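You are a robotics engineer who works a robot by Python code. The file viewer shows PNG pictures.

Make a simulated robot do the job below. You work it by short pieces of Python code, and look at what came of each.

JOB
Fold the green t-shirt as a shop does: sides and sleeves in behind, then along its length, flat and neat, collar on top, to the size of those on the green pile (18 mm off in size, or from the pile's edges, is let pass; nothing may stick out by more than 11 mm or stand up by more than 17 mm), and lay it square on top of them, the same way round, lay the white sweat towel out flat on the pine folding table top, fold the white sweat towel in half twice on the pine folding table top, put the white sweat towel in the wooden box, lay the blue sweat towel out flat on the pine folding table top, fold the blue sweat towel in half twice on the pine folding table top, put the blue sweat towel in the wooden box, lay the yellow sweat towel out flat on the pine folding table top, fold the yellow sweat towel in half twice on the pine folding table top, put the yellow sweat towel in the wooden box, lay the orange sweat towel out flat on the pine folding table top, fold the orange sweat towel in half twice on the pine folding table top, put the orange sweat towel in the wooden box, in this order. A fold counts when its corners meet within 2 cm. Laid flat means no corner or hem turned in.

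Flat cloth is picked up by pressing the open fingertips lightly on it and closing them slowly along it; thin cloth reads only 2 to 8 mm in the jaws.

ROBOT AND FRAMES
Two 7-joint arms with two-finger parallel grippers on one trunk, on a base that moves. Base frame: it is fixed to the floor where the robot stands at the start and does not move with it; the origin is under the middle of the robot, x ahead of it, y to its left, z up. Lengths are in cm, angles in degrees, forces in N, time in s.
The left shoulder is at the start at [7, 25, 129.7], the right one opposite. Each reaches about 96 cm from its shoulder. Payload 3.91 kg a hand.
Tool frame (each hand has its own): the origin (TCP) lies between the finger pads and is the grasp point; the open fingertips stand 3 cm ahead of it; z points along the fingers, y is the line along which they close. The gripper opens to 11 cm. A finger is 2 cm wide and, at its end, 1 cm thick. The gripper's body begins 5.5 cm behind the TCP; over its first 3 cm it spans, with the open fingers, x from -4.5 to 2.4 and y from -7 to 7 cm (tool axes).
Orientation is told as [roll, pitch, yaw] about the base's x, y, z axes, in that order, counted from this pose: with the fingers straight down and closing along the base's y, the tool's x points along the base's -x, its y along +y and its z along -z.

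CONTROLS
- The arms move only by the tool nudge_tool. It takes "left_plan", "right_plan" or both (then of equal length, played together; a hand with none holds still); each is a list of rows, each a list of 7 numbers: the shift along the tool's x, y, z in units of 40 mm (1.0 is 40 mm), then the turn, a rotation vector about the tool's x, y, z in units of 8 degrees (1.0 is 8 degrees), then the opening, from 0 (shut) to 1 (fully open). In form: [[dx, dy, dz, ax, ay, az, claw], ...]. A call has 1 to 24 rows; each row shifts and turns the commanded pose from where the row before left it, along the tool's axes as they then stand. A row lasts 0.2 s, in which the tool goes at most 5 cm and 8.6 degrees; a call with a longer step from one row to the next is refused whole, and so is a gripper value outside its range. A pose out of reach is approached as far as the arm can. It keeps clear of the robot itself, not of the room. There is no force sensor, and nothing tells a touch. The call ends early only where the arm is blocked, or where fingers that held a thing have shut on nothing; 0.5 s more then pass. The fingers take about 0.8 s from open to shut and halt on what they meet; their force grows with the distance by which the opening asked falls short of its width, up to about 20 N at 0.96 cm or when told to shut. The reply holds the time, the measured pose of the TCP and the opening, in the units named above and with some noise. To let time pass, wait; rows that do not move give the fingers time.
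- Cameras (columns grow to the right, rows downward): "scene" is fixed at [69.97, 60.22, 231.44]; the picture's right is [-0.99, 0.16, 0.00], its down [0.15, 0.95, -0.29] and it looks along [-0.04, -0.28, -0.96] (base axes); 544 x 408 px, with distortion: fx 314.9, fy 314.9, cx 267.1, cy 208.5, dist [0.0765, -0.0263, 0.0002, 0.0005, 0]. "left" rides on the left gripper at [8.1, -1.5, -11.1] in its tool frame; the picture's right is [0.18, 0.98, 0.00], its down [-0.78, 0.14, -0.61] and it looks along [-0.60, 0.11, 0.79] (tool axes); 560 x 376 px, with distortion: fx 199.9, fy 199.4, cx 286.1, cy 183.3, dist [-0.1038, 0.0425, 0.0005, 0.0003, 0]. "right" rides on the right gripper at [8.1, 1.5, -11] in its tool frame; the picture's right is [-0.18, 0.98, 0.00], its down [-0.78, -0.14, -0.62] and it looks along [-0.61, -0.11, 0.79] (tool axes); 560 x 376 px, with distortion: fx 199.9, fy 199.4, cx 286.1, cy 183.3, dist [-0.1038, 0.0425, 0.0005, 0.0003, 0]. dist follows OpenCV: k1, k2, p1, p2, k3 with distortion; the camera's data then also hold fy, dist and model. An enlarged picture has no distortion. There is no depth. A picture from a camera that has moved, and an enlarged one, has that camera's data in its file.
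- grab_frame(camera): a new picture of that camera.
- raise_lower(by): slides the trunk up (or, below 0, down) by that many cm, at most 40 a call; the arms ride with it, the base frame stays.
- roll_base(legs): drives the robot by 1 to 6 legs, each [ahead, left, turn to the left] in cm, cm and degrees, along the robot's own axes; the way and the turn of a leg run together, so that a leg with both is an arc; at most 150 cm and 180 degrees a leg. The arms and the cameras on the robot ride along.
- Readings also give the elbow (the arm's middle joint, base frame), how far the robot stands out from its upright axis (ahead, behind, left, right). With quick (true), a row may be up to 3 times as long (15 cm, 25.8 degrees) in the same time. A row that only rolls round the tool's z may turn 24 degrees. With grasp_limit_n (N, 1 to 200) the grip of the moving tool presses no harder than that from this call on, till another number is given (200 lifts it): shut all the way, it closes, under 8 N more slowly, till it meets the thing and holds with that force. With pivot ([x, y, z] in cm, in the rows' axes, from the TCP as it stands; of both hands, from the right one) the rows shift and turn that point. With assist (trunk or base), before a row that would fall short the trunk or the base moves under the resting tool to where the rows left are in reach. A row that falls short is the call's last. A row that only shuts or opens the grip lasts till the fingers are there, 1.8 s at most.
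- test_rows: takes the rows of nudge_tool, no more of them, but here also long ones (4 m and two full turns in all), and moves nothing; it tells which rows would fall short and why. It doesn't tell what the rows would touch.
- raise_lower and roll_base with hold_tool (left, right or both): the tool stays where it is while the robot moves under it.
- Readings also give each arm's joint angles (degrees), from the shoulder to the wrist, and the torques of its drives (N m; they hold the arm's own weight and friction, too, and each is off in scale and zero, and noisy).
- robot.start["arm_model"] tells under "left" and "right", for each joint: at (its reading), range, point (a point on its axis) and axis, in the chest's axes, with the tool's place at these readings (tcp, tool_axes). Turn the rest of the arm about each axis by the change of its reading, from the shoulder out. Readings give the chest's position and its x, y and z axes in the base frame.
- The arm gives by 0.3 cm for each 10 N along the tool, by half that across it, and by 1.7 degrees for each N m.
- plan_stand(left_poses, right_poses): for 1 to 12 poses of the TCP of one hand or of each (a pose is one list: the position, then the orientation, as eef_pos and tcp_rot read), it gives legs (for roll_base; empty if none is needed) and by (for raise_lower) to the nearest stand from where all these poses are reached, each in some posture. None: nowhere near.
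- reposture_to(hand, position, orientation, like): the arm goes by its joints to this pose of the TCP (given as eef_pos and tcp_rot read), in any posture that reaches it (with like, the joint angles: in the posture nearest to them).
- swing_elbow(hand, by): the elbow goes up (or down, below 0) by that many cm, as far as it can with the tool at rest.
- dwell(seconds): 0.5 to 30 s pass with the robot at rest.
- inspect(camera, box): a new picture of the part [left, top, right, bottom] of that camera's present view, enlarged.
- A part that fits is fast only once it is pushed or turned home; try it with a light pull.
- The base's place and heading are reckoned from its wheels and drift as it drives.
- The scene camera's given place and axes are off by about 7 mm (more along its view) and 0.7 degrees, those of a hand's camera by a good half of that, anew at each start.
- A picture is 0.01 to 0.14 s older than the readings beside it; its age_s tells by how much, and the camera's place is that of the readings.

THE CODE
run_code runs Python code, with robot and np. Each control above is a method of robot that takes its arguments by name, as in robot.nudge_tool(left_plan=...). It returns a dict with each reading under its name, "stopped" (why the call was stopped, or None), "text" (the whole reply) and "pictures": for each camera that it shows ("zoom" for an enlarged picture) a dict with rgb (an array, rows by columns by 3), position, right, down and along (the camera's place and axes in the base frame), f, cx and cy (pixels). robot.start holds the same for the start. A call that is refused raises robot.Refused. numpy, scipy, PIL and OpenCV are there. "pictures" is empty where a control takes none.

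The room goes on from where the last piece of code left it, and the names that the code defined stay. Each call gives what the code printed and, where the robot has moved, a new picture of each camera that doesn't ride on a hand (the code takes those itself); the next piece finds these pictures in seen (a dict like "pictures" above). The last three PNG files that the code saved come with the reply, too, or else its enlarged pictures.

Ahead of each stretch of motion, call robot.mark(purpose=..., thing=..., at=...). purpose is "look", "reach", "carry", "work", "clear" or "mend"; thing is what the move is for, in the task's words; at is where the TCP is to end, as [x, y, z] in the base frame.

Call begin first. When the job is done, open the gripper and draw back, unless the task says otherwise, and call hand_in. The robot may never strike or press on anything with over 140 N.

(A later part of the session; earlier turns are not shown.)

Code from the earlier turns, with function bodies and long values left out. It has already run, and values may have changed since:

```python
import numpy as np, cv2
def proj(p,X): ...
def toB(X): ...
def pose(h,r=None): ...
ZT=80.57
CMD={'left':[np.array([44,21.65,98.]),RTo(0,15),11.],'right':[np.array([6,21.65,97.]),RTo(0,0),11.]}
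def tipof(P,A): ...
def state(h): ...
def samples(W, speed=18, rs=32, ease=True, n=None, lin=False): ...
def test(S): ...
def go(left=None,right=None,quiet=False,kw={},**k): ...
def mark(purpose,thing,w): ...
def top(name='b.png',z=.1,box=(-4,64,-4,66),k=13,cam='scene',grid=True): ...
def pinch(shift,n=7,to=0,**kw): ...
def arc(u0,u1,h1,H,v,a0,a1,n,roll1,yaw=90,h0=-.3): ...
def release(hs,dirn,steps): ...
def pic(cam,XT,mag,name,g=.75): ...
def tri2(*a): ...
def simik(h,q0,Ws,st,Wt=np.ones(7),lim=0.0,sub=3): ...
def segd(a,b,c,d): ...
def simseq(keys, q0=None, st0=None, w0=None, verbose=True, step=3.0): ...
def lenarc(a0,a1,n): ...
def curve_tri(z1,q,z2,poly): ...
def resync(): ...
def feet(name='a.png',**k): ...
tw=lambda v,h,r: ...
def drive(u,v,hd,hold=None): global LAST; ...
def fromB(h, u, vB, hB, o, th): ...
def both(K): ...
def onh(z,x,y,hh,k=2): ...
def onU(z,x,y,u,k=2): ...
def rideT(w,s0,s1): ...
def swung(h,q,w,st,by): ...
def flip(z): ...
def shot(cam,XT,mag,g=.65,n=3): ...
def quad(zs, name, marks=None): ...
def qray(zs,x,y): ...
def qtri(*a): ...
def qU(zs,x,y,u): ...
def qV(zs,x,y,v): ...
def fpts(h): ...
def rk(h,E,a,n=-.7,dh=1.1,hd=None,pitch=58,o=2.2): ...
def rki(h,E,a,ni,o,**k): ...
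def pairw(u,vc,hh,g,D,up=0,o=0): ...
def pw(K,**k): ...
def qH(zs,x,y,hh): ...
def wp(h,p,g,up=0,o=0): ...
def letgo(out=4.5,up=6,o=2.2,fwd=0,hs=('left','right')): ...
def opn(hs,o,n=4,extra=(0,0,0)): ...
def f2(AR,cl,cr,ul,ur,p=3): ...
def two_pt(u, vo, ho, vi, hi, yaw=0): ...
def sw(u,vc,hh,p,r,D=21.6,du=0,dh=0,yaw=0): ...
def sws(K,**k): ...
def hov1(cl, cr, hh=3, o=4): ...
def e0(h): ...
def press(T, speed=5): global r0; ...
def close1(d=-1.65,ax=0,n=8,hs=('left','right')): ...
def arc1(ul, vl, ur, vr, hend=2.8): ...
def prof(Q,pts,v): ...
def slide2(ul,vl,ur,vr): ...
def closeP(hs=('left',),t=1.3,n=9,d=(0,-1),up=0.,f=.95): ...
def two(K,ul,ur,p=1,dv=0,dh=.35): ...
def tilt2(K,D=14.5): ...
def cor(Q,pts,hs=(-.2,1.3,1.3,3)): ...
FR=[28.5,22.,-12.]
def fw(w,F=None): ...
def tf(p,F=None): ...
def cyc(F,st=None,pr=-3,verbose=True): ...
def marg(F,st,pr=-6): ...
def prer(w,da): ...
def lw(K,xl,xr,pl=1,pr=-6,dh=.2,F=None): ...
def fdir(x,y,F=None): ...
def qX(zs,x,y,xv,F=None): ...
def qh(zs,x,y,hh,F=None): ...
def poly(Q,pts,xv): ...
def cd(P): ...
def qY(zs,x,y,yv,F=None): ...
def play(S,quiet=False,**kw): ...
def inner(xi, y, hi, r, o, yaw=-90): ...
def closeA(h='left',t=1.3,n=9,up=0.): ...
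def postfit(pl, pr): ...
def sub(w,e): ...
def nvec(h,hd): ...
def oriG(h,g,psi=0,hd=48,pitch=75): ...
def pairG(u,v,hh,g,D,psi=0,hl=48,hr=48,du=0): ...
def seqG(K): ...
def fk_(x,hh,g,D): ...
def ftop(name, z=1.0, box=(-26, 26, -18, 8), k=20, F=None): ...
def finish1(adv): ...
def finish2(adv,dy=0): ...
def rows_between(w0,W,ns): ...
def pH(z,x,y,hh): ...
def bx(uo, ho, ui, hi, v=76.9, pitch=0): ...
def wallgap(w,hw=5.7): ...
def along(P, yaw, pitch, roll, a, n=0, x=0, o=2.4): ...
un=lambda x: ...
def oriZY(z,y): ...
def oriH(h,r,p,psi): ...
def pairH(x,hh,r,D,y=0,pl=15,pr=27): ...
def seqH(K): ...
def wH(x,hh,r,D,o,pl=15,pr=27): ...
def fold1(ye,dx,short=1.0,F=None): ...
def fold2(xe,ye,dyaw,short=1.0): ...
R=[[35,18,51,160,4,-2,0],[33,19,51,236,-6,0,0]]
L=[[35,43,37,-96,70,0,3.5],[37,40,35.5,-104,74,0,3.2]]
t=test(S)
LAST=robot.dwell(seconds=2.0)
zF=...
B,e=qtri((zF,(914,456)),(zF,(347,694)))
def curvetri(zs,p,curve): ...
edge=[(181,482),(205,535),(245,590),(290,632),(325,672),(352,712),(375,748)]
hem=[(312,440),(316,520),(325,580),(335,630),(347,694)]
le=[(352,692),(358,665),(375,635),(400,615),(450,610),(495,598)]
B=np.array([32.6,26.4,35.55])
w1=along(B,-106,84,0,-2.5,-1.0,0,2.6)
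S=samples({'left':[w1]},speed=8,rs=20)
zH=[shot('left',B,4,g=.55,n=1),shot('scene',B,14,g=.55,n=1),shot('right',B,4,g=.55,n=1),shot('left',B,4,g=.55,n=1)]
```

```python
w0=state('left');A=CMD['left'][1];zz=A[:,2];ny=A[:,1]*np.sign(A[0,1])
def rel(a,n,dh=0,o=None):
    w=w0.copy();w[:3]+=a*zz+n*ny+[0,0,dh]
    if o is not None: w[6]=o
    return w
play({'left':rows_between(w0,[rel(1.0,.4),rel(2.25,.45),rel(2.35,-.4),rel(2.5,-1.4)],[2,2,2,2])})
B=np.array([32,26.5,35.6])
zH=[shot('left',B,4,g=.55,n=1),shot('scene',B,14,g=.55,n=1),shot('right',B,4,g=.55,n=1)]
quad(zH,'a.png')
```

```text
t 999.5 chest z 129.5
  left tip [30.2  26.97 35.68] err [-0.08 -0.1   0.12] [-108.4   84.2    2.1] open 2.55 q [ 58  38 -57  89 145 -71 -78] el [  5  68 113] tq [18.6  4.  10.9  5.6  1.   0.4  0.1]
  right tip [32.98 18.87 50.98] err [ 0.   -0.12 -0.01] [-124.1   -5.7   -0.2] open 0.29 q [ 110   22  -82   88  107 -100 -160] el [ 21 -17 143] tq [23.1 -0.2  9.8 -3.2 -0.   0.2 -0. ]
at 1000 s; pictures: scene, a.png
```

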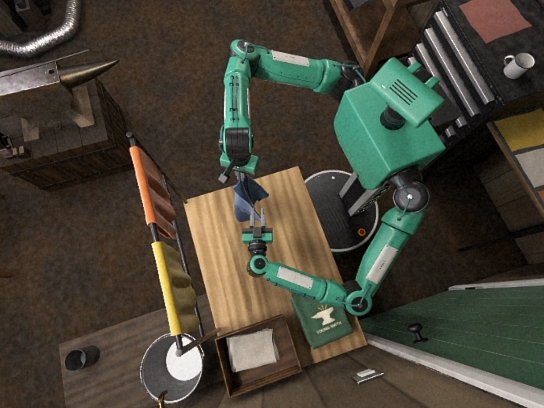

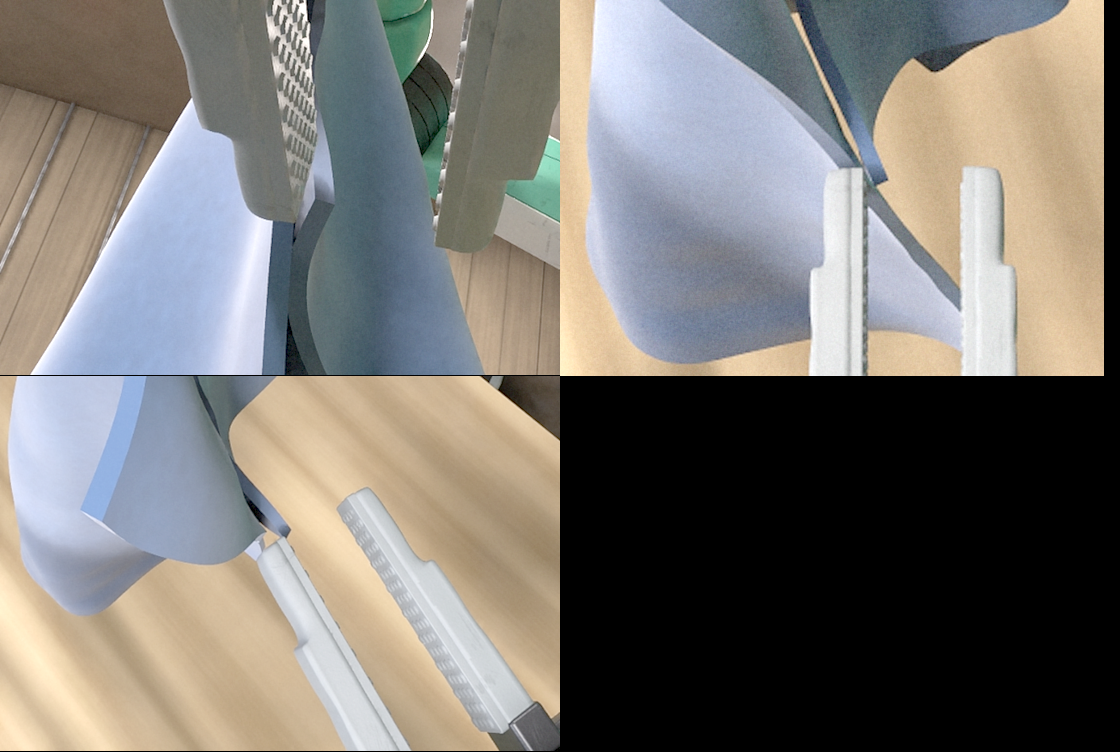

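```python
play({'left':rows_between(state('left'),[rel(3.6,-1.25)],[3])})
B=np.array([31.5,26,35.6])
zH=[shot('left',B,4,g=.55,n=1),shot('scene',B,14,g=.55,n=1),shot('right',B,5,g=.55,n=1)]
quad(zH,'a.png')
```

```text
t 1001.2 chest z 129.49
  left tip [30.02 25.91 35.54] err [-0.1  -0.06  0.09] [-108.3   84.2    2. ] open 2.55 q [ 58  38 -59  90 145 -70 -78] el [  6  68 113] tq [18.9  3.8 10.6  4.8  1.1  0.4  0. ]
  right tip [32.99 18.86 50.96] err [ 0.01 -0.13 -0.03] [-124.1   -5.7   -0.2] open 0.29 q [ 110   22  -82   88  107 -100 -160] el [ 21 -17 143] tq [23.8 -0.3 10.3 -2.9  0.1  0.1 -0.1]
at 1002 s; pictures: scene, a.png
```

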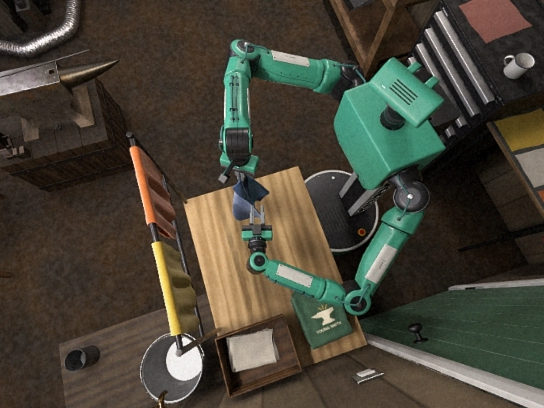

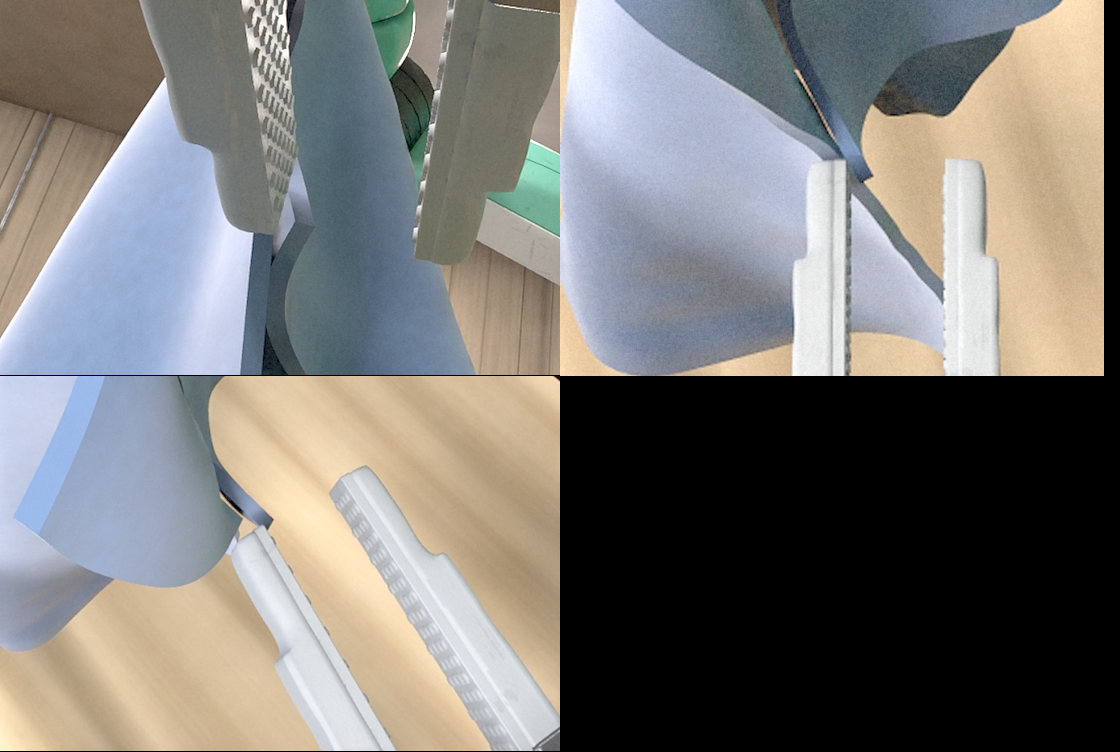

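```python
w1=[31.2,29.6,36.0,-82,84,0,2.6]
play(samples({'left':[rel(1.0,-.9),w1]},speed=5,rs=20))
LAST=robot.dwell(seconds=1.5)
B=np.array([32.3,27,35.6])
zH=[shot('left',B,4,g=.55,n=1),shot('scene',B,14,g=.55,n=1),shot('right',B,5,g=.55,n=1),shot('scene',B,14,g=.55,n=1)]
quad(zH,'a.png')
```

```text
t 1005.1 chest z 129.45
  left tip [31.08 29.58 36.15] err [-0.11 -0.01  0.14] [-81.1  84.2  -1.2] open 2.55 q [ 52  50 -56 105 140 -44 -70] el [ -1  74 114] tq [15.3  6.1 11.3  5.   0.6  0.5  0. ]
  right tip [32.99 18.9  50.97] err [ 0.   -0.09 -0.02] [-124.1   -5.7   -0.2] open 0.29 q [ 110   22  -82   88  107 -100 -161] el [ 21 -17 143] tq [23.2 -0.3 10.3 -2.9  0.   0.2  0. ]
at 1007 s; pictures: scene, a.png
```

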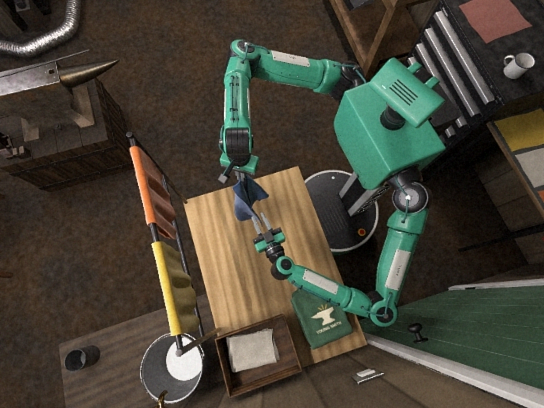

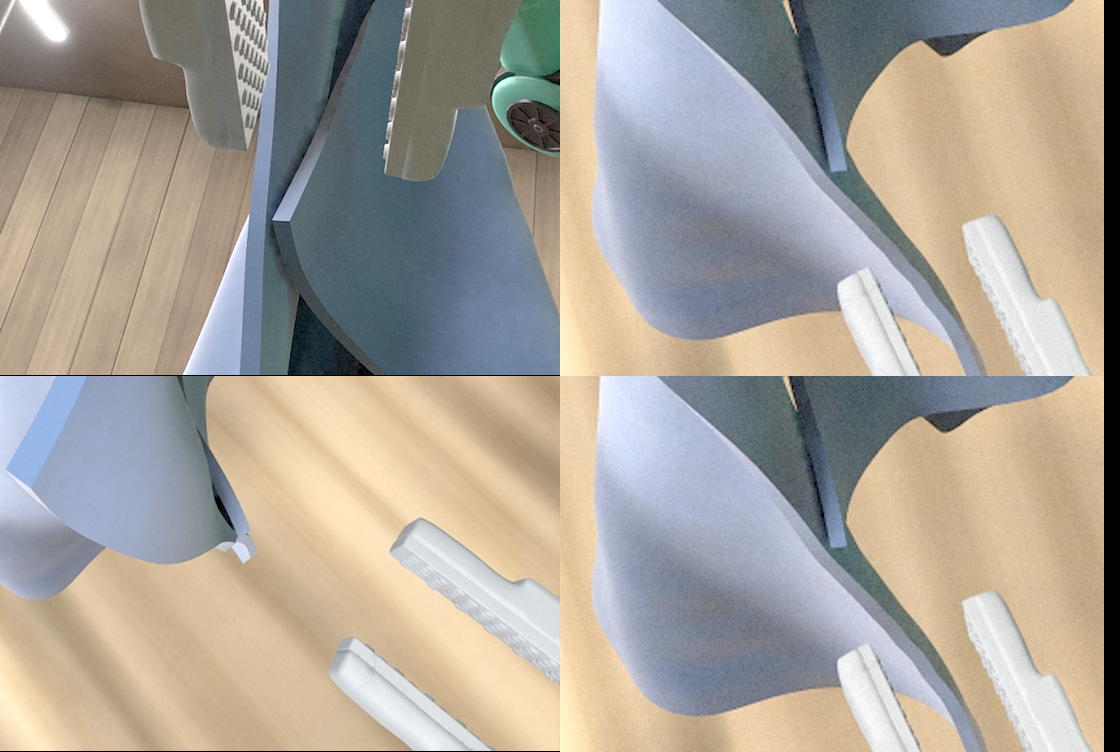

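```python
d=40
R1=[[37,24,50,-175,-3,-8,0],[45,34,47,-230,0,-24,0]]
L1_=[[29,42,34,-88,66,0,3],[26,50,27,-112,36,0,3.6]]
R2=[[43,32.4,42.5,130,0,-26,0],[29,20.8,20,130,0,-30,0],[19,12.4,6,130,0,-33,0],[15,9,3,130,0,-33,0]]
L2_=[[26,50,26.5,-114,35,0,3.6],[29,45,23,-130,25,0,3.8],[32,36,19,-148,14,0,4],[33,31,17,-155,10,0,4]]
# the left leaves first
L1_=[[29,44,34,-88,66,0,3],[26,50,27,-112,36,0,3.6]]
S=samples({'left':L1_,'right':R1},speed=14,rs=31);t=test(S);print(t[:400])
R2s=[[*w[:3],w[3]-360,*w[4:]] for w in R2]
q,wst=simseq([(str(i),l,r,None) for i,(l,r) in enumerate(zip(L1_+L2_,R1+R2s))])
```

```text
left 21 rows, max step 2.0 4.6
right 21 rows, max step 1.5 5.9
every row is in reach
0        err  0.0 gap  49 Lelv  78 L [ 58  62 -57  98 137 -68 -72] [ -6  78 120] R [ 111   14  -87   76  109  -94 -115] [ 22 -12 144]
1        err  0.0 gap  41 Lelv  78 L [ 68  59 -65  95 115 -92 -82] [ -3  77 122] R [110   4 -94  65  98 -75 -62] [ 22  -5 143]
2        err  0.0 gap  40 Lelv  77 L [ 68  58 -66  95 114 -93 -84] [ -2  77 122] R [108   9 -96  77  93 -69 -55] [ 23  -9 142]
3        err  0.0 gap  38 Lelv  76 L [ 71  47 -71  92 102 -96 -91] [  4  72 121] R [  96   28 -112  118   55  -56  -20] [ 22 -21 132]
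4        err  0.0 gap  41 Lelv  72 L [ 72  33 -77  89  89 -95 -98] [ 11  65 120] R [  76   38 -123  128   17  -58   -6] [ 18 -28 121]
5        err  0.0 gap  46 Lelv  64 L [  73   26  -80   87   84  -93 -101] [ 13  61 119] R [  70   43 -126  131    7  -59   -4] [ 15 -31 118]
at 1007 s; pictures: scene
```

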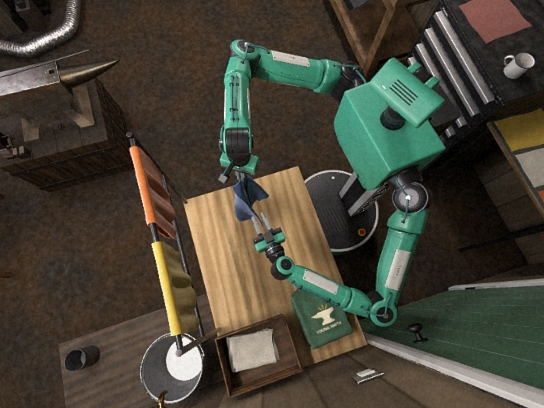

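```python
mark('mend','blue sweat towel',R2[-1])
play(S,quiet=True)
LAST=robot.dwell(seconds=1.0)
S=samples({'left':L2_,'right':R2},speed=15,rs=25);t=test(S);print(t[:300]);assert 'every row' in t
play(S)
top('b.png',z=.8,box=(0,58,-4,48),k=15)
zH=[shot('left',[30,16,1],1.6,g=.6,n=1),shot('right',[24,13,1],1.3,g=.6,n=1)]
quad(zH,'a.png')
```

```text
left 23 rows, max step 2.5 3.6
right 23 rows, max step 3.0 1.0
every row is in reach
t 1019.0 chest z 129.45
  left tip [32.89 30.9  17.12] err [-0.1  -0.11  0.12] [-155.2   10.1   -0.2] open 4.07 q [  72   26  -79   88   84  -94 -100] el [ 13  62 119] tq [20.3  0.8 11.4  3.9  0.1 -0.   0. ]
  right tip [14.87  9.04  2.99] err [-0.12  0.06  0.  ] [129.8  -0.  -32.6] open 0.29 q [  69   44 -125  131    7  -60   -6] el [ 14 -31 118] tq [14.6  1.9  6.8  5.  -0.2  0.   0. ]
at 1019 s; pictures: scene, b.png, a.png
```

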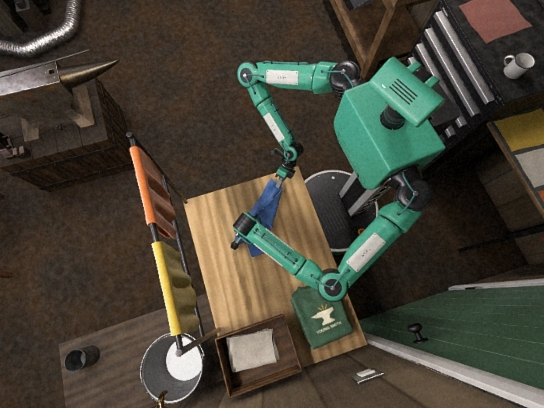

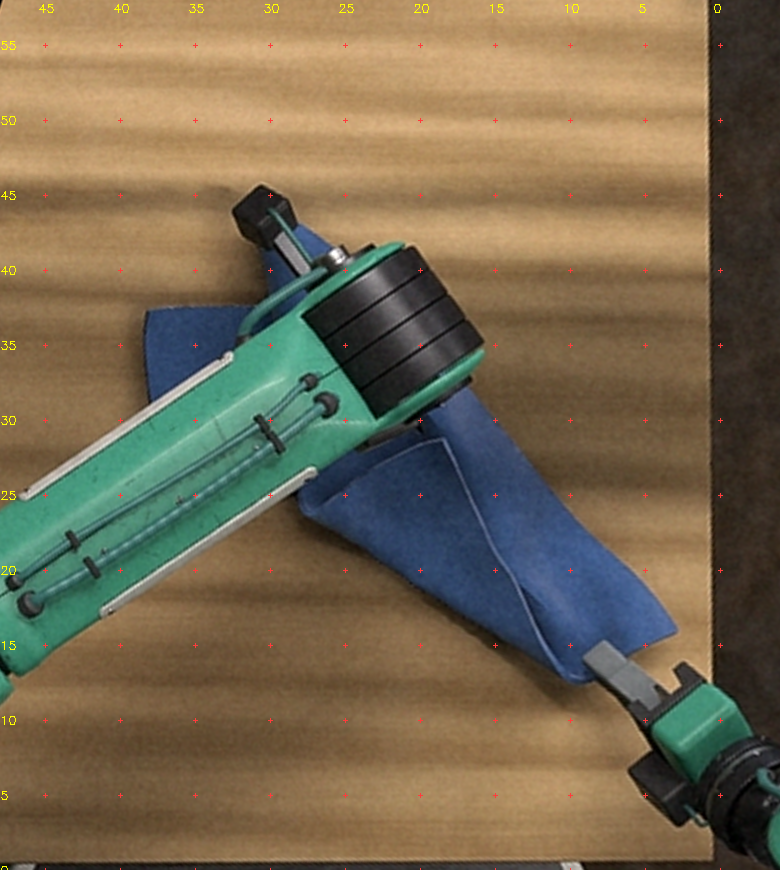

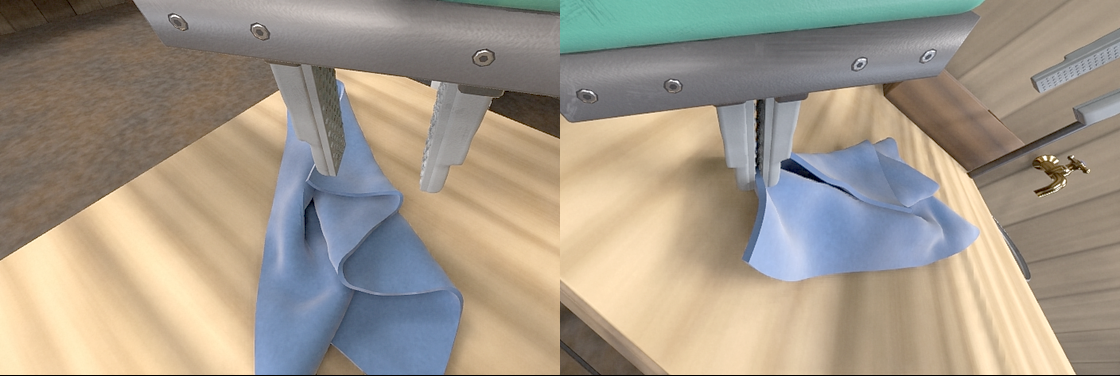

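```python
P=[28,18.5,2]
zH=[shot('left',P,6,g=.65,n=2),shot('right',P,5,g=.65,n=2),shot('scene',P,12,g=.65,n=2)]
quad(zH,'a.png')
```

```text
at 1019 s; pictures: a.png
```

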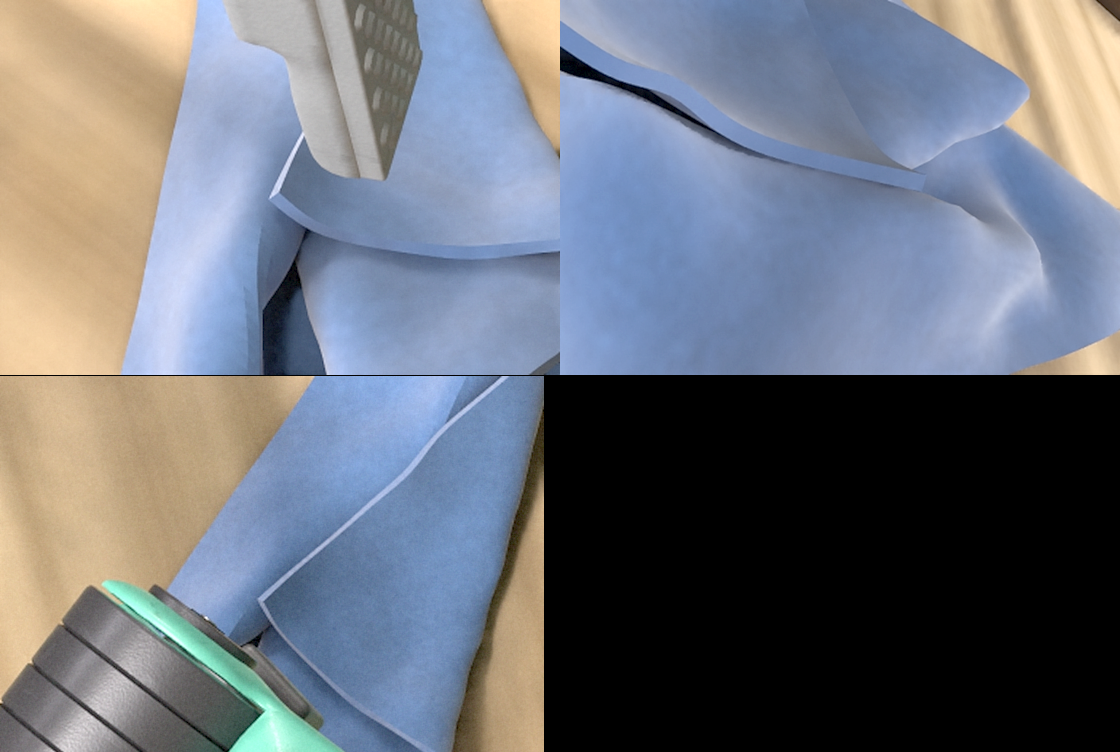

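```python
print('corner',qtri((zH,(276,196)),(zH,(923,181)),(zH,(262,600))))
print(qtri((zH,(276,196)),(zH,(262,600))),qtri((zH,(923,181)),(zH,(262,600))),qtri((zH,(923,181)),(zH,(276,196))))
hemS=[(262,600),(300,567),(350,523),(408,472),(440,430),(500,380)]
for p in ((880,173),(820,160),(760,143),(700,105)): print('hem',p,curvetri(zH,p,hemS))
leS=[(262,600),(275,628),(300,660),(340,693),(420,748)]
for p in ((320,228),(370,244),(450,252),(550,246)): print('long',p,curvetri(zH,p,leS))
print('ridge end',qtri((zH,(262,310)),(zH,(1042,262))))
```

```text
corner (array([29.17, 19.3 ,  3.36]), array([0.34, 0.49, 0.4 ]))
(array([28.7 , 18.93,  2.19]), array([0.02, 0.02])) (array([29.1 , 19.06,  3.56]), array([0.38, 0.38])) (array([29.5 , 19.51,  3.37]), array([0.33, 0.33]))
hem (880, 173) (array([28.79, 19.07,  2.86]), np.float64(0.05))
hem (820, 160) (array([27.22, 18.26,  2.41]), np.float64(0.0))
hem (760, 143) (array([25.51, 17.42,  2.11]), np.float64(0.0))
hem (700, 105) (array([23.3 , 16.43,  2.4 ]), np.float64(0.01))
long (320, 228) (array([28.41, 20.36,  1.49]), np.float64(0.0))
long (370, 244) (array([27.8 , 21.74,  1.16]), np.float64(0.01))
long (450, 252) (array([26.49, 23.69,  0.93]), np.float64(0.01))
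long (550, 246) (array([24.77, 26.05,  1.29]), np.float64(0.0))
ridge end (array([33.02, 21.05,  3.35]), array([1.35, 1.35]))
at 1019 s; pictures: none, as the robot has not moved
```

```python
hd=-153;hv=np.array([np.cos(np.radians(hd)),np.sin(np.radians(hd))]);iv=np.array([hv[1],-hv[0]])
Cc=np.array([29.0,19.2]);p=Cc+1.7*hv+1.2*iv
w=[p[0],p[1],5.0,hd,0,0,3.2]
S=samples({'left':[[30,25,10,hd,4,0,3.5],w]},speed=10,rs=20);t=test(S);print(t[:300]);assert 'every row' in t
play(S)
zI=[shot('left',P,4.5,g=.65,n=2),shot('right',[28,18.5,3],5,g=.65,n=2),zH[0],shot('left',P,2,g=.65,n=2)]
quad(zI,'a.png')
```

```text
left 12 rows, max step 1.9 1.3
every row is in reach
t 1021.8 chest z 129.49
  left tip [26.81 19.31  5.2 ] err [-0.12 -0.18  0.2 ] [-153.2    0.3    0. ] open 3.17 q [ 64  15 -90  92  65 -84 -81] el [ 14  54 112] tq [18.7 -1.7 11.3  4.5 -0.2  0.1  0.1]
  right tip [14.87  9.01  2.98] err [-0.12  0.02 -0.01] [129.8   0.1 -32.6] open 0.29 q [  69   44 -125  131    7  -60   -6] el [ 14 -31 118] tq [14.4  2.5  6.7  6.1 -0.4  0.   0. ]
at 1022 s; pictures: scene, a.png
```

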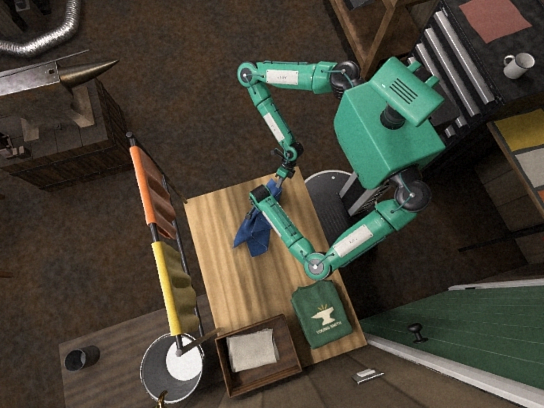

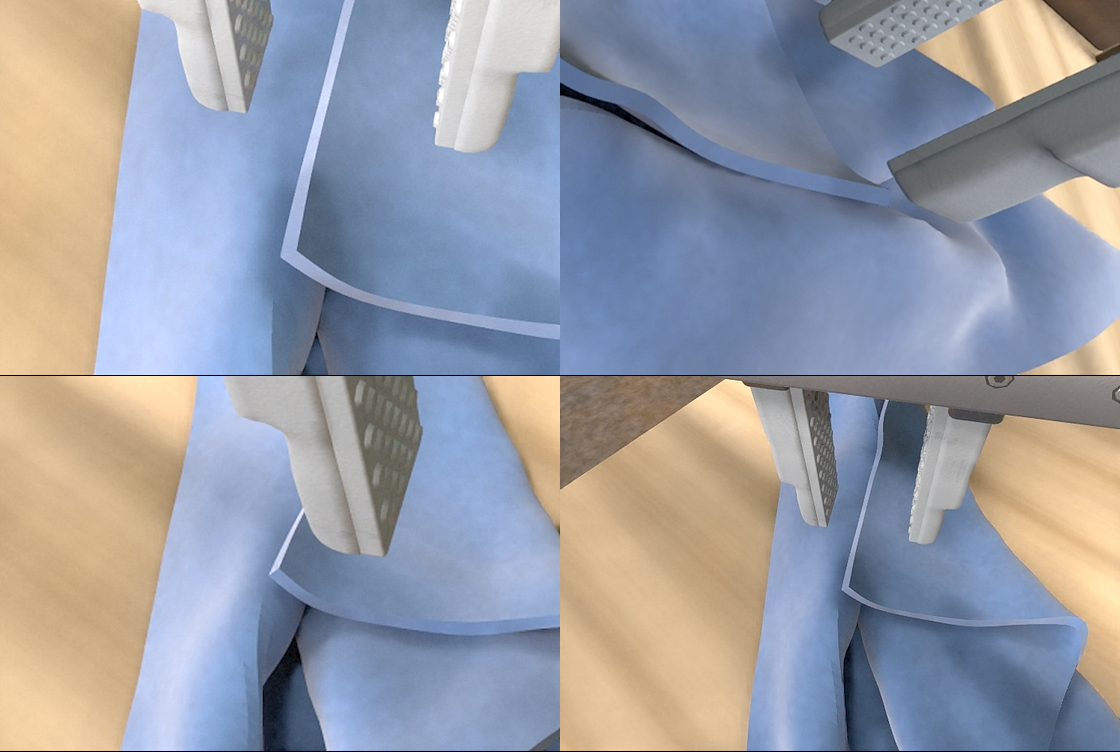

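```python
print('corner LL',qtri((zI,(289,254)),(zI,(276,572))))
print('corner LR',qtri((zI,(289,254)),(zI,(888,197))))
print('left outer tip by R',qtri((zI,(246,112)),(zI,(965,222))), 'told tip',(tipof(*pose('left'))-[0,0,ZT]).round(2))
hemL=[(289,254),(300,200),(315,140),(330,70),(346,0)]
for p in ((860,192),(820,183),(770,170),(720,152)): print('hem',p,curvetri(zI,p,hemL))
leL=[(276,572),(300,594),(340,614),(400,625),(480,628),(555,622)]
for p in ((330,283),(380,302),(450,316),(540,330)): print('long',p,curvetri(zI,p,leL))
print('crossing',qtri((zI,(317,335)),(zI,(296,640))))
```

```text
corner LL (array([29.7 , 20.32,  4.34]), array([0., 0.]))
corner LR (array([29.71, 19.82,  3.21]), array([0.35, 0.35]))
left outer tip by R (array([28.99, 17.73,  5.18]), array([0.8, 0.8])) told tip [26.81 19.31  5.2 ]
hem (860, 192) (array([29.45, 19.8 ,  2.72]), np.float64(0.17))
hem (820, 183) (array([28.7 , 19.51,  2.22]), np.float64(0.0))
hem (770, 170) (array([27.16, 18.71,  1.96]), np.float64(0.0))
hem (720, 152) (array([25.52, 17.85,  1.87]), np.float64(0.0))
long (330, 283) (array([29.49, 21.05,  3.64]), np.float64(0.0))
long (380, 302) (array([29.06, 21.88,  3.07]), np.float64(0.0))
long (450, 316) (array([28.44, 23.02,  2.91]), np.float64(0.0))
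long (540, 330) (array([27.71, 24.45,  3.12]), np.float64(0.0))
crossing (array([30.1 , 21.2 ,  2.42]), array([0.02, 0.02]))
at 1022 s; pictures: none, as the robot has not moved
```

```python
P_,A_=pose('left');o=LAST['left_opening']+.6
pts=[P_+A_@np.array([x,sg*(o/2+y),3])-[0,0,ZT] for sg in(-1,1) for x,y in[(1,0),(-1,0),(-1,.9),(1,.9)]]
zJ=[shot('right',[27.5,18.5,4.2],7,g=.65,n=2),shot('left',[28,19,4],4.5,g=.65,n=2),shot('scene',[28,19,4],12,g=.65,n=2)]
quad(zJ,'a.png',marks=pts)
for X in pts: print(np.round(X,2),proj(zJ[0],toB([X[0],X[1],ZT+X[2]]))[0].round())
```

```text
[26.85 21.45  5.19] [279.  35.]
[25.07 20.54  5.21] [213.  -1.]
[24.66 21.35  5.21] [195. -37.]
[26.44 22.25  5.19] [260.  -1.]
[28.55 18.08  5.19] [371. 208.]
[26.77 17.18  5.21] [300. 174.]
[27.17 16.38  5.21] [324. 222.]
[28.96 17.28  5.19] [397. 256.]
at 1022 s; pictures: a.png
```

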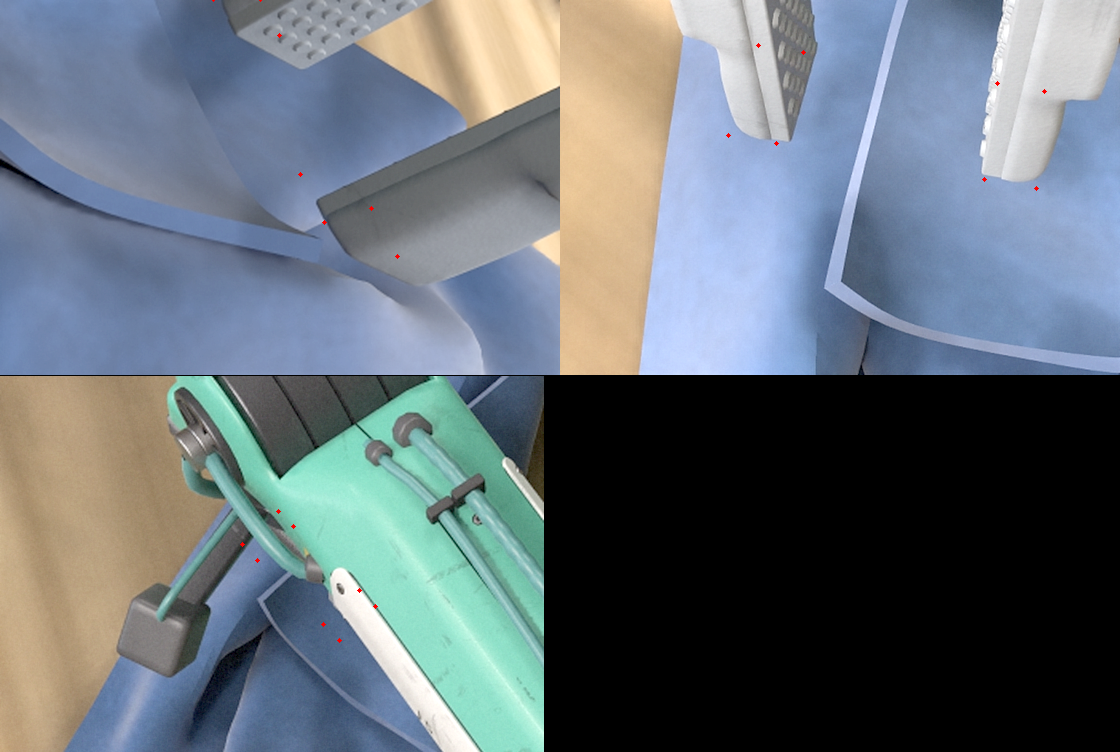

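```python
print('corner',qtri((zJ,(298,219)),(zJ,(833,286))))
hemL=[(833,286),(845,220),(862,140),(880,70),(899,0)]
for p in ((280,243),(230,232),(170,217),(110,202)): print('hem',p,curvetri(zJ,(p[0]-20,p[1]-31),hemL))
```

```text
corner (array([29.48, 20.02,  3.22]), array([0.04, 0.04]))
hem (280, 243) (array([28.76, 19.62,  2.98]), np.float64(0.0))
hem (230, 232) (array([27.69, 19.02,  2.76]), np.float64(0.0))
hem (170, 217) (array([26.42, 18.33,  2.53]), np.float64(0.01))
hem (110, 202) (array([25.19, 17.69,  2.3 ]), np.float64(0.0))
at 1022 s; pictures: none, as the robot has not moved
```

```python
p=np.array([27.9,19.15])+1.5*iv
w=[p[0],p[1],1.95,hd,0,8,3.2]
eL=e0('left');mark('mend','blue sweat towel',w)
go(left=[sub(w,eL)],speed=4,rs=12)
zJ=[shot('right',[27.5,19.5,2.7],7,g=.65,n=2),shot('left',[28,20,2.5],4.5,g=.65,n=2)]
quad(zJ,'a.png')
```

```text
t 1023.5 chest z 129.49
  left tip [27.2  20.59  1.88] err [-0.13 -0.08  0.13] [-153.2   -0.     8. ] open 3.17 q [ 60  20 -89  94  60 -74 -83] el [ 11  57 110] tq [17.7 -0.3 10.5  6.  -0.2  0.3  0. ]
  right tip [14.87  9.    2.98] err [-0.12  0.02 -0.01] [129.8  -0.  -32.6] open 0.29 q [  69   44 -125  131    7  -60   -6] el [ 14 -31 118] tq [14.   1.6  6.3  5.8 -0.4  0.2  0. ]
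at 1024 s; pictures: scene, a.png
```

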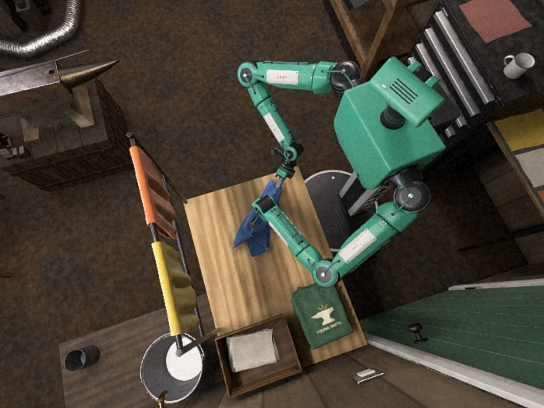

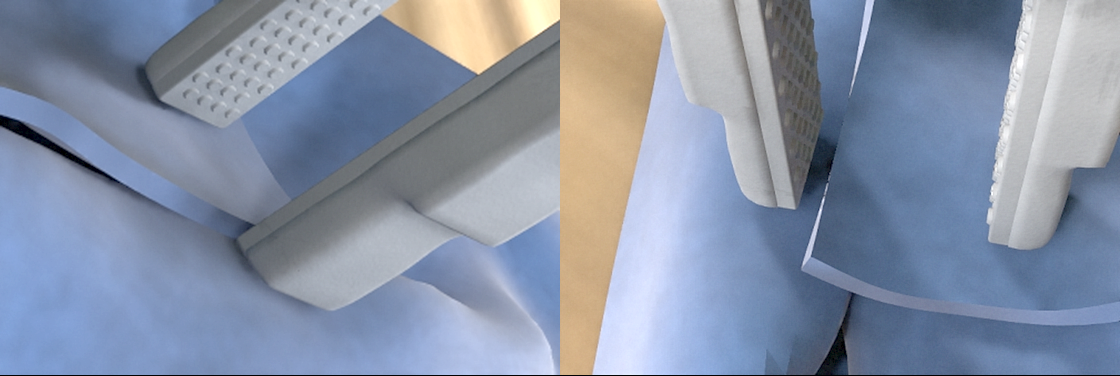

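```python
w0=state('left')
def mk(s,dh,r,o): return [w0[0]-iv[0]*s,w0[1]-iv[1]*s,w0[2]+dh,hd,0,r,o]
play({'left':rows_between(w0,[mk(0,-.3,3,3.2),mk(.75,-.35,3,1.6)],[2,4])})
zJ=[shot('right',[27.5,19.5,2.2],7,g=.65,n=2),shot('left',[28,19.5,2.2],4.5,g=.65,n=2)]
quad(zJ,'a.png')
```

```text
t 1025.3 chest z 129.49
  left tip [27.55 19.83  1.56] err [-0.11 -0.16  0.16] [-153.2    0.3    3. ] open 1.63 q [ 61  16 -90  89  62 -79 -83] el [ 13  55 110] tq [19.  -1.6 10.4  5.4 -0.1  0.2  0. ]
  right tip [14.87  9.    2.98] err [-0.12  0.02 -0.01] [129.8  -0.  -32.6] open 0.29 q [  69   44 -125  131    7  -60   -6] el [ 14 -31 118] tq [14.2  2.5  6.4  6.1 -0.4  0.1  0. ]
at 1025 s; pictures: scene, a.png
```

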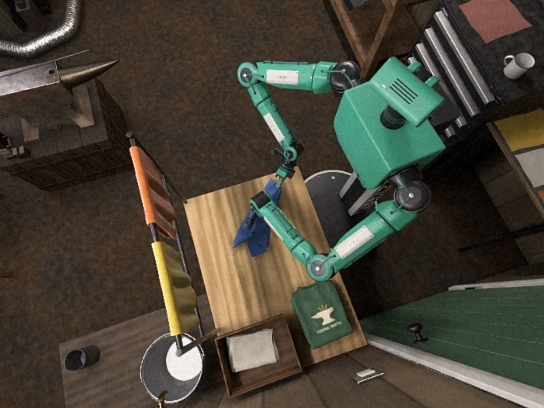

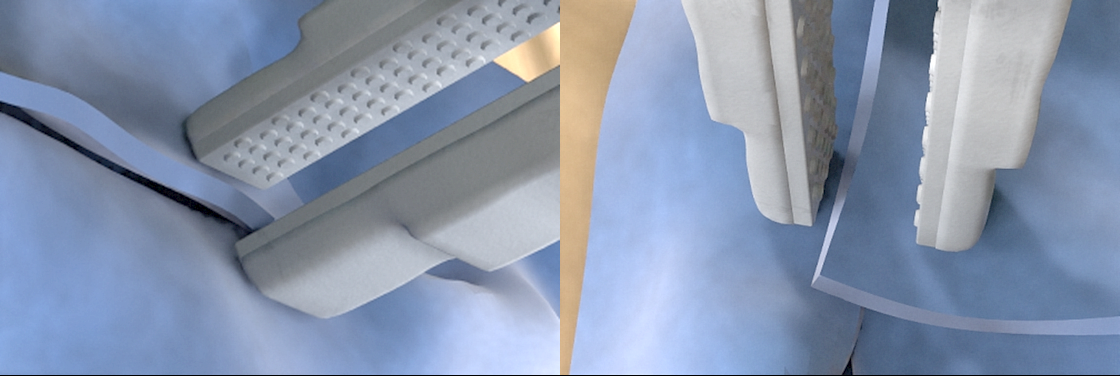

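```python
def hp(so,ho,si,hi):
    # pad tip edges at distance so, si inside the hem line
    gap=np.hypot(si-so,hi-ho);p=np.array([27.9,19.15])+iv*(so+si)/2
    return sub([p[0],p[1],(ho+hi)/2,hd,0,np.degrees(np.arctan2(ho-hi,si-so)),max(0,gap-.6)],[-.11,-.16,.16])
play({'left':rows_between(state('left'),[hp(-.4,1.65,2.35,1.6),hp(-.4,1.65,2.35,.95)],[2,3])})
zJ=[shot('right',[27.5,19.5,2.2],7,g=.65,n=2),shot('left',[28,19.5,2.2],4.5,g=.65,n=2)]
quad(zJ,'a.png')
```

```text
t 1026.7 chest z 129.51
  left tip [27.43 20.09  1.36] err [-0.14 -0.07  0.21] [-153.2   -0.    14.6] open 2.11 q [ 57  22 -88  95  57 -68 -84] el [ 10  59 109] tq [17.5 -0.9  9.8  5.8 -0.1  0.4 -0. ]
  right tip [14.85  9.05  2.99] err [-0.14  0.06  0.  ] [129.8  -0.  -32.6] open 0.29 q [  69   44 -125  131    7  -60   -6] el [ 14 -31 118] tq [14.4  2.   6.2  5.4 -0.4  0.  -0. ]
at 1027 s; pictures: scene, a.png
```

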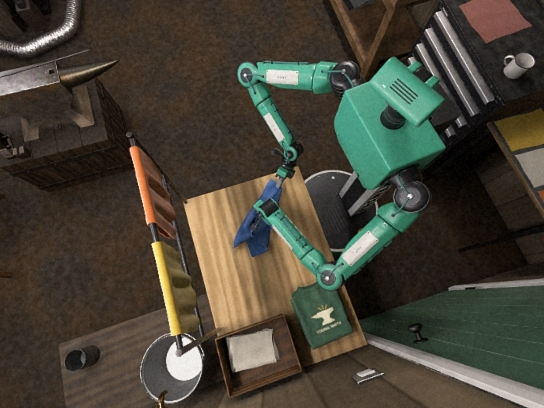

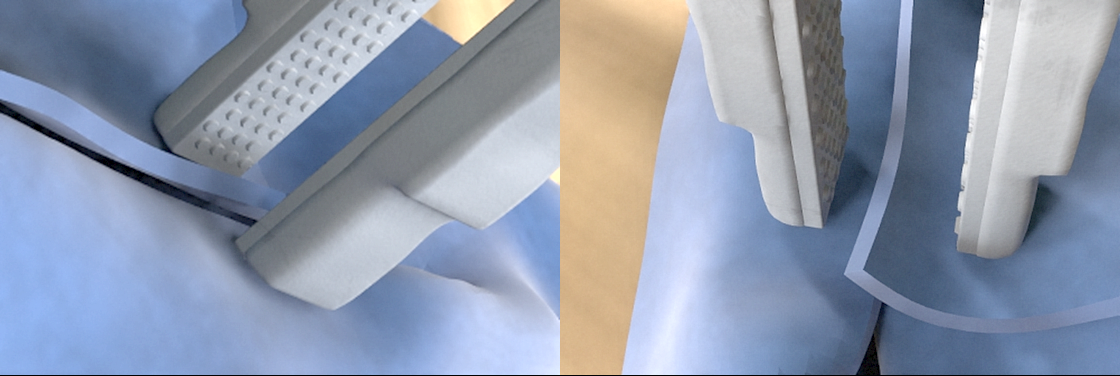

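```python
K=[hp(.2,1.9,2.35,.95),hp(1.05,1.72,2.3,1.08),hp(1.55,1.6,2.25,1.25)];k=K[-1].copy();k[6]=0;K.append(k)
print(np.round(K,2))
play({'left':rows_between(state('left'),K,[3,3,2,1])})
zJ=[shot('right',[27.5,20,2.2],6,g=.65,n=2),shot('left',[28,20.5,2.0],4,g=.65,n=2)]
quad(zJ,'a.png')
```

```text
[[  27.43   20.45    1.26 -153.      0.     23.84    1.75]
 [  27.25   20.8     1.24 -153.      0.     27.11    0.8 ]
 [  27.15   21.      1.27 -153.      0.     26.57    0.18]
 [  27.15   21.      1.27 -153.      0.     26.57    0.  ]]
t 1033.7 chest z 129.49
  left tip [27.03 20.86  1.47] err [-0.12 -0.13  0.2 ] [-153.2   -0.1   26.8] open 0.33 q [ 54  29 -87 100  53 -55 -85] el [  7  63 108] tq [16.   1.4  9.6  6.3 -0.2  0.4  0. ]
  right tip [14.87  9.03  2.98] err [-0.12  0.05 -0.01] [129.8  -0.  -32.6] open 0.29 q [  69   44 -124  131    7  -60   -6] el [ 14 -31 118] tq [14.3  2.2  6.4  5.5 -0.4  0.1  0.1]
at 1034 s; pictures: scene, a.png
```

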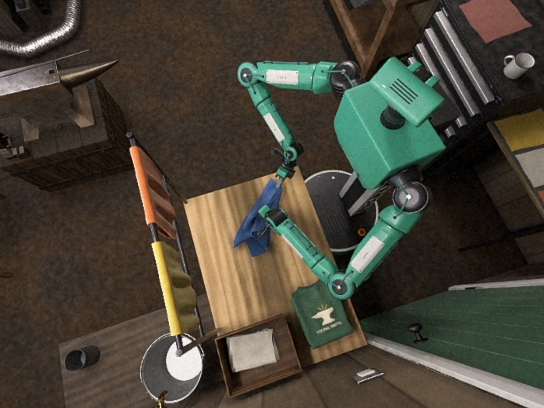

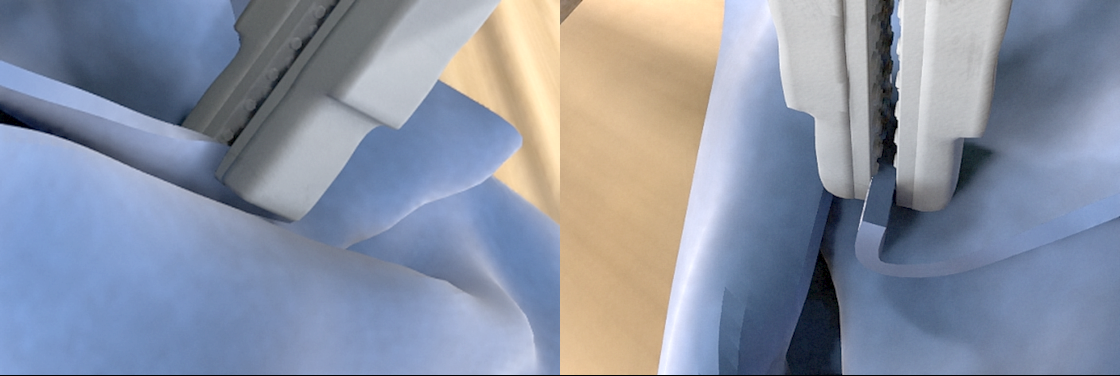

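```python
def pairK(x,hh,r,dx=0,dh=0,D=18.2,yl=11.5):
    return [*fw([x,yl,hh]),*oriH('left',r,8,FR[2]),0],[*fw([x+dx,yl-D,hh+dh]),*oriH('right',r,8,FR[2]),0]
pk=pairK(23,45,22,.3,-1.2)
L=[[27.8,21.8,7,-150,0,18,0],[35,25,22,-130,3,10,0],[46,26.8,40,-113,6,15,0],pk[0]]
R=[[16.5,9.5,8,122,0,-25,0],[27,10.3,21,100,3,-15,0],[40.5,10.2,38.8,82,6,-17,0],pk[1]]
S=samples({'left':L,'right':R},speed=13,rs=25);t=test(S);print(t[:300]);print(np.round(np.linalg.norm(S['left'][:,:3]-S['right'][:,:3],axis=1),1));assert 'every row' in t
mark('mend','blue sweat towel',L[-1]);play(S)
LAST=robot.dwell(seconds=1.5)
zH=[shot('scene',[49,15,30],4.5,g=.6,n=1),shot('left',[49,15,30],1.2,g=.6,n=1),shot('right',[49,15,30],1.2,g=.6,n=1),shot('right',[48,8,44],3,g=.6,n=1)]
quad(zH,'a.png')
```

```text
left 24 rows, max step 2.6 3.8
right 24 rows, max step 2.7 4.6
every row is in reach
[17.1 17.  16.8 16.7 16.6 16.5 16.5 16.6 16.7 16.7 16.8 16.9 17.1 17.2 17.3 17.5 17.5 17.6 17.5 17.6 17.8 18.  18.2 18.2]
t 1039.1 chest z 129.46
  left tip [52.09 26.54 45.22] err [-0.11 -0.09  0.22] [-108.3    7.7   22.4] open 0.33 q [ 92  13 -65  63  77 -90 -65] el [ 18  53 132] tq [24.   0.7  9.7  3.  -0.3  0.7  0.1]
  right tip [47.85  9.02 43.68] err [ 0.09  0.01 -0.11] [ 78.1   7.5 -22. ] open 0.29 q [108  31 -94  87  86 -83 -15] el [ 19 -23 140] tq [24.  -0.8 10.7 -2.5 -0.3  0.3  0.1]
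at 1042 s; pictures: scene, a.png
```

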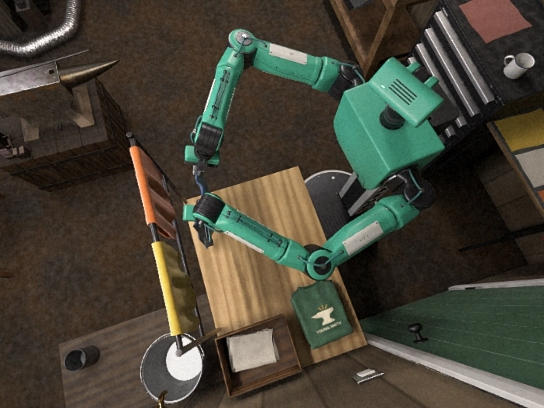

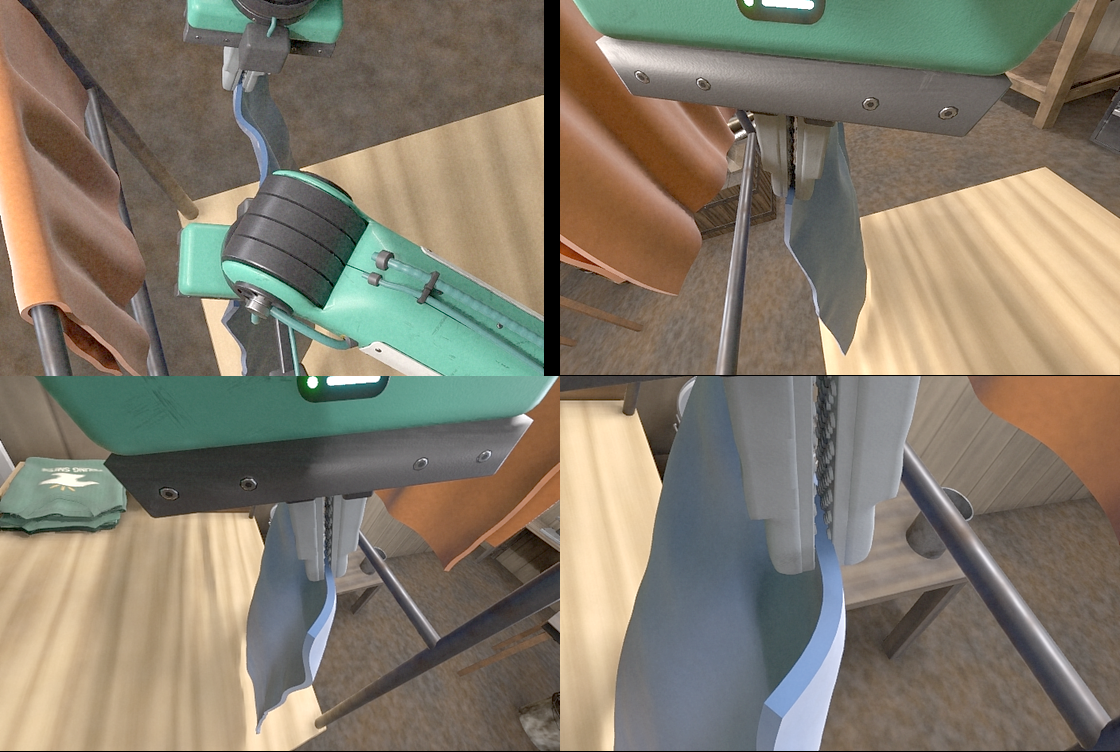

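```python
K=[pairK(22.5,41,23,.1,-.3,18.5),pairK(19,36.5,25,.1,-.2,18.6),pairK(.75,18,28,.1,0,18.6),pairK(-14.2,4,30,.1,0,18.6),pairK(-19.6,1.4,30,.1,.1,18.6)]
S=samples({'left':[k[0] for k in K],'right':[k[1] for k in K]},speed=15,rs=25);t=test(S);print(t[:400]);assert 'every row' in t
mark('work','blue sweat towel',K[-1][0]);play(S)
ftop('b.png',z=0,box=(-26,26,-18,18),k=20)
zH=[shot('left',fw([-19,11,1]),1.8,g=.6,n=1),shot('right',fw([-19,-9,1]),1.5,g=.6,n=1)]
quad(zH,'a.png')
```

```text
left 24 rows, max step 3.0 1.1
right 24 rows, max step 3.0 1.1
every row is in reach
t 1049.6 chest z 129.51
  left tip [11.1  37.57  1.46] err [ 0.06 -0.1   0.06] [-109.3    7.1   30.3] open 0.33 q [ 32  59 -85 131  14 -55 -26] el [-12  77 111] tq [ 8.7  8.2  6.9  8.5 -0.4  0.4  0. ]
  right tip [ 6.22 19.78  1.61] err [-0.09  0.09  0.12] [ 79.    6.9 -29.8] open 0.29 q [  63    6 -125  123   25 -100   59] el [ 20  -7 110] tq [15.2 -2.4  7.   5.4 -0.2 -0.4 -0. ]
at 1050 s; pictures: scene, b.png, a.png
```

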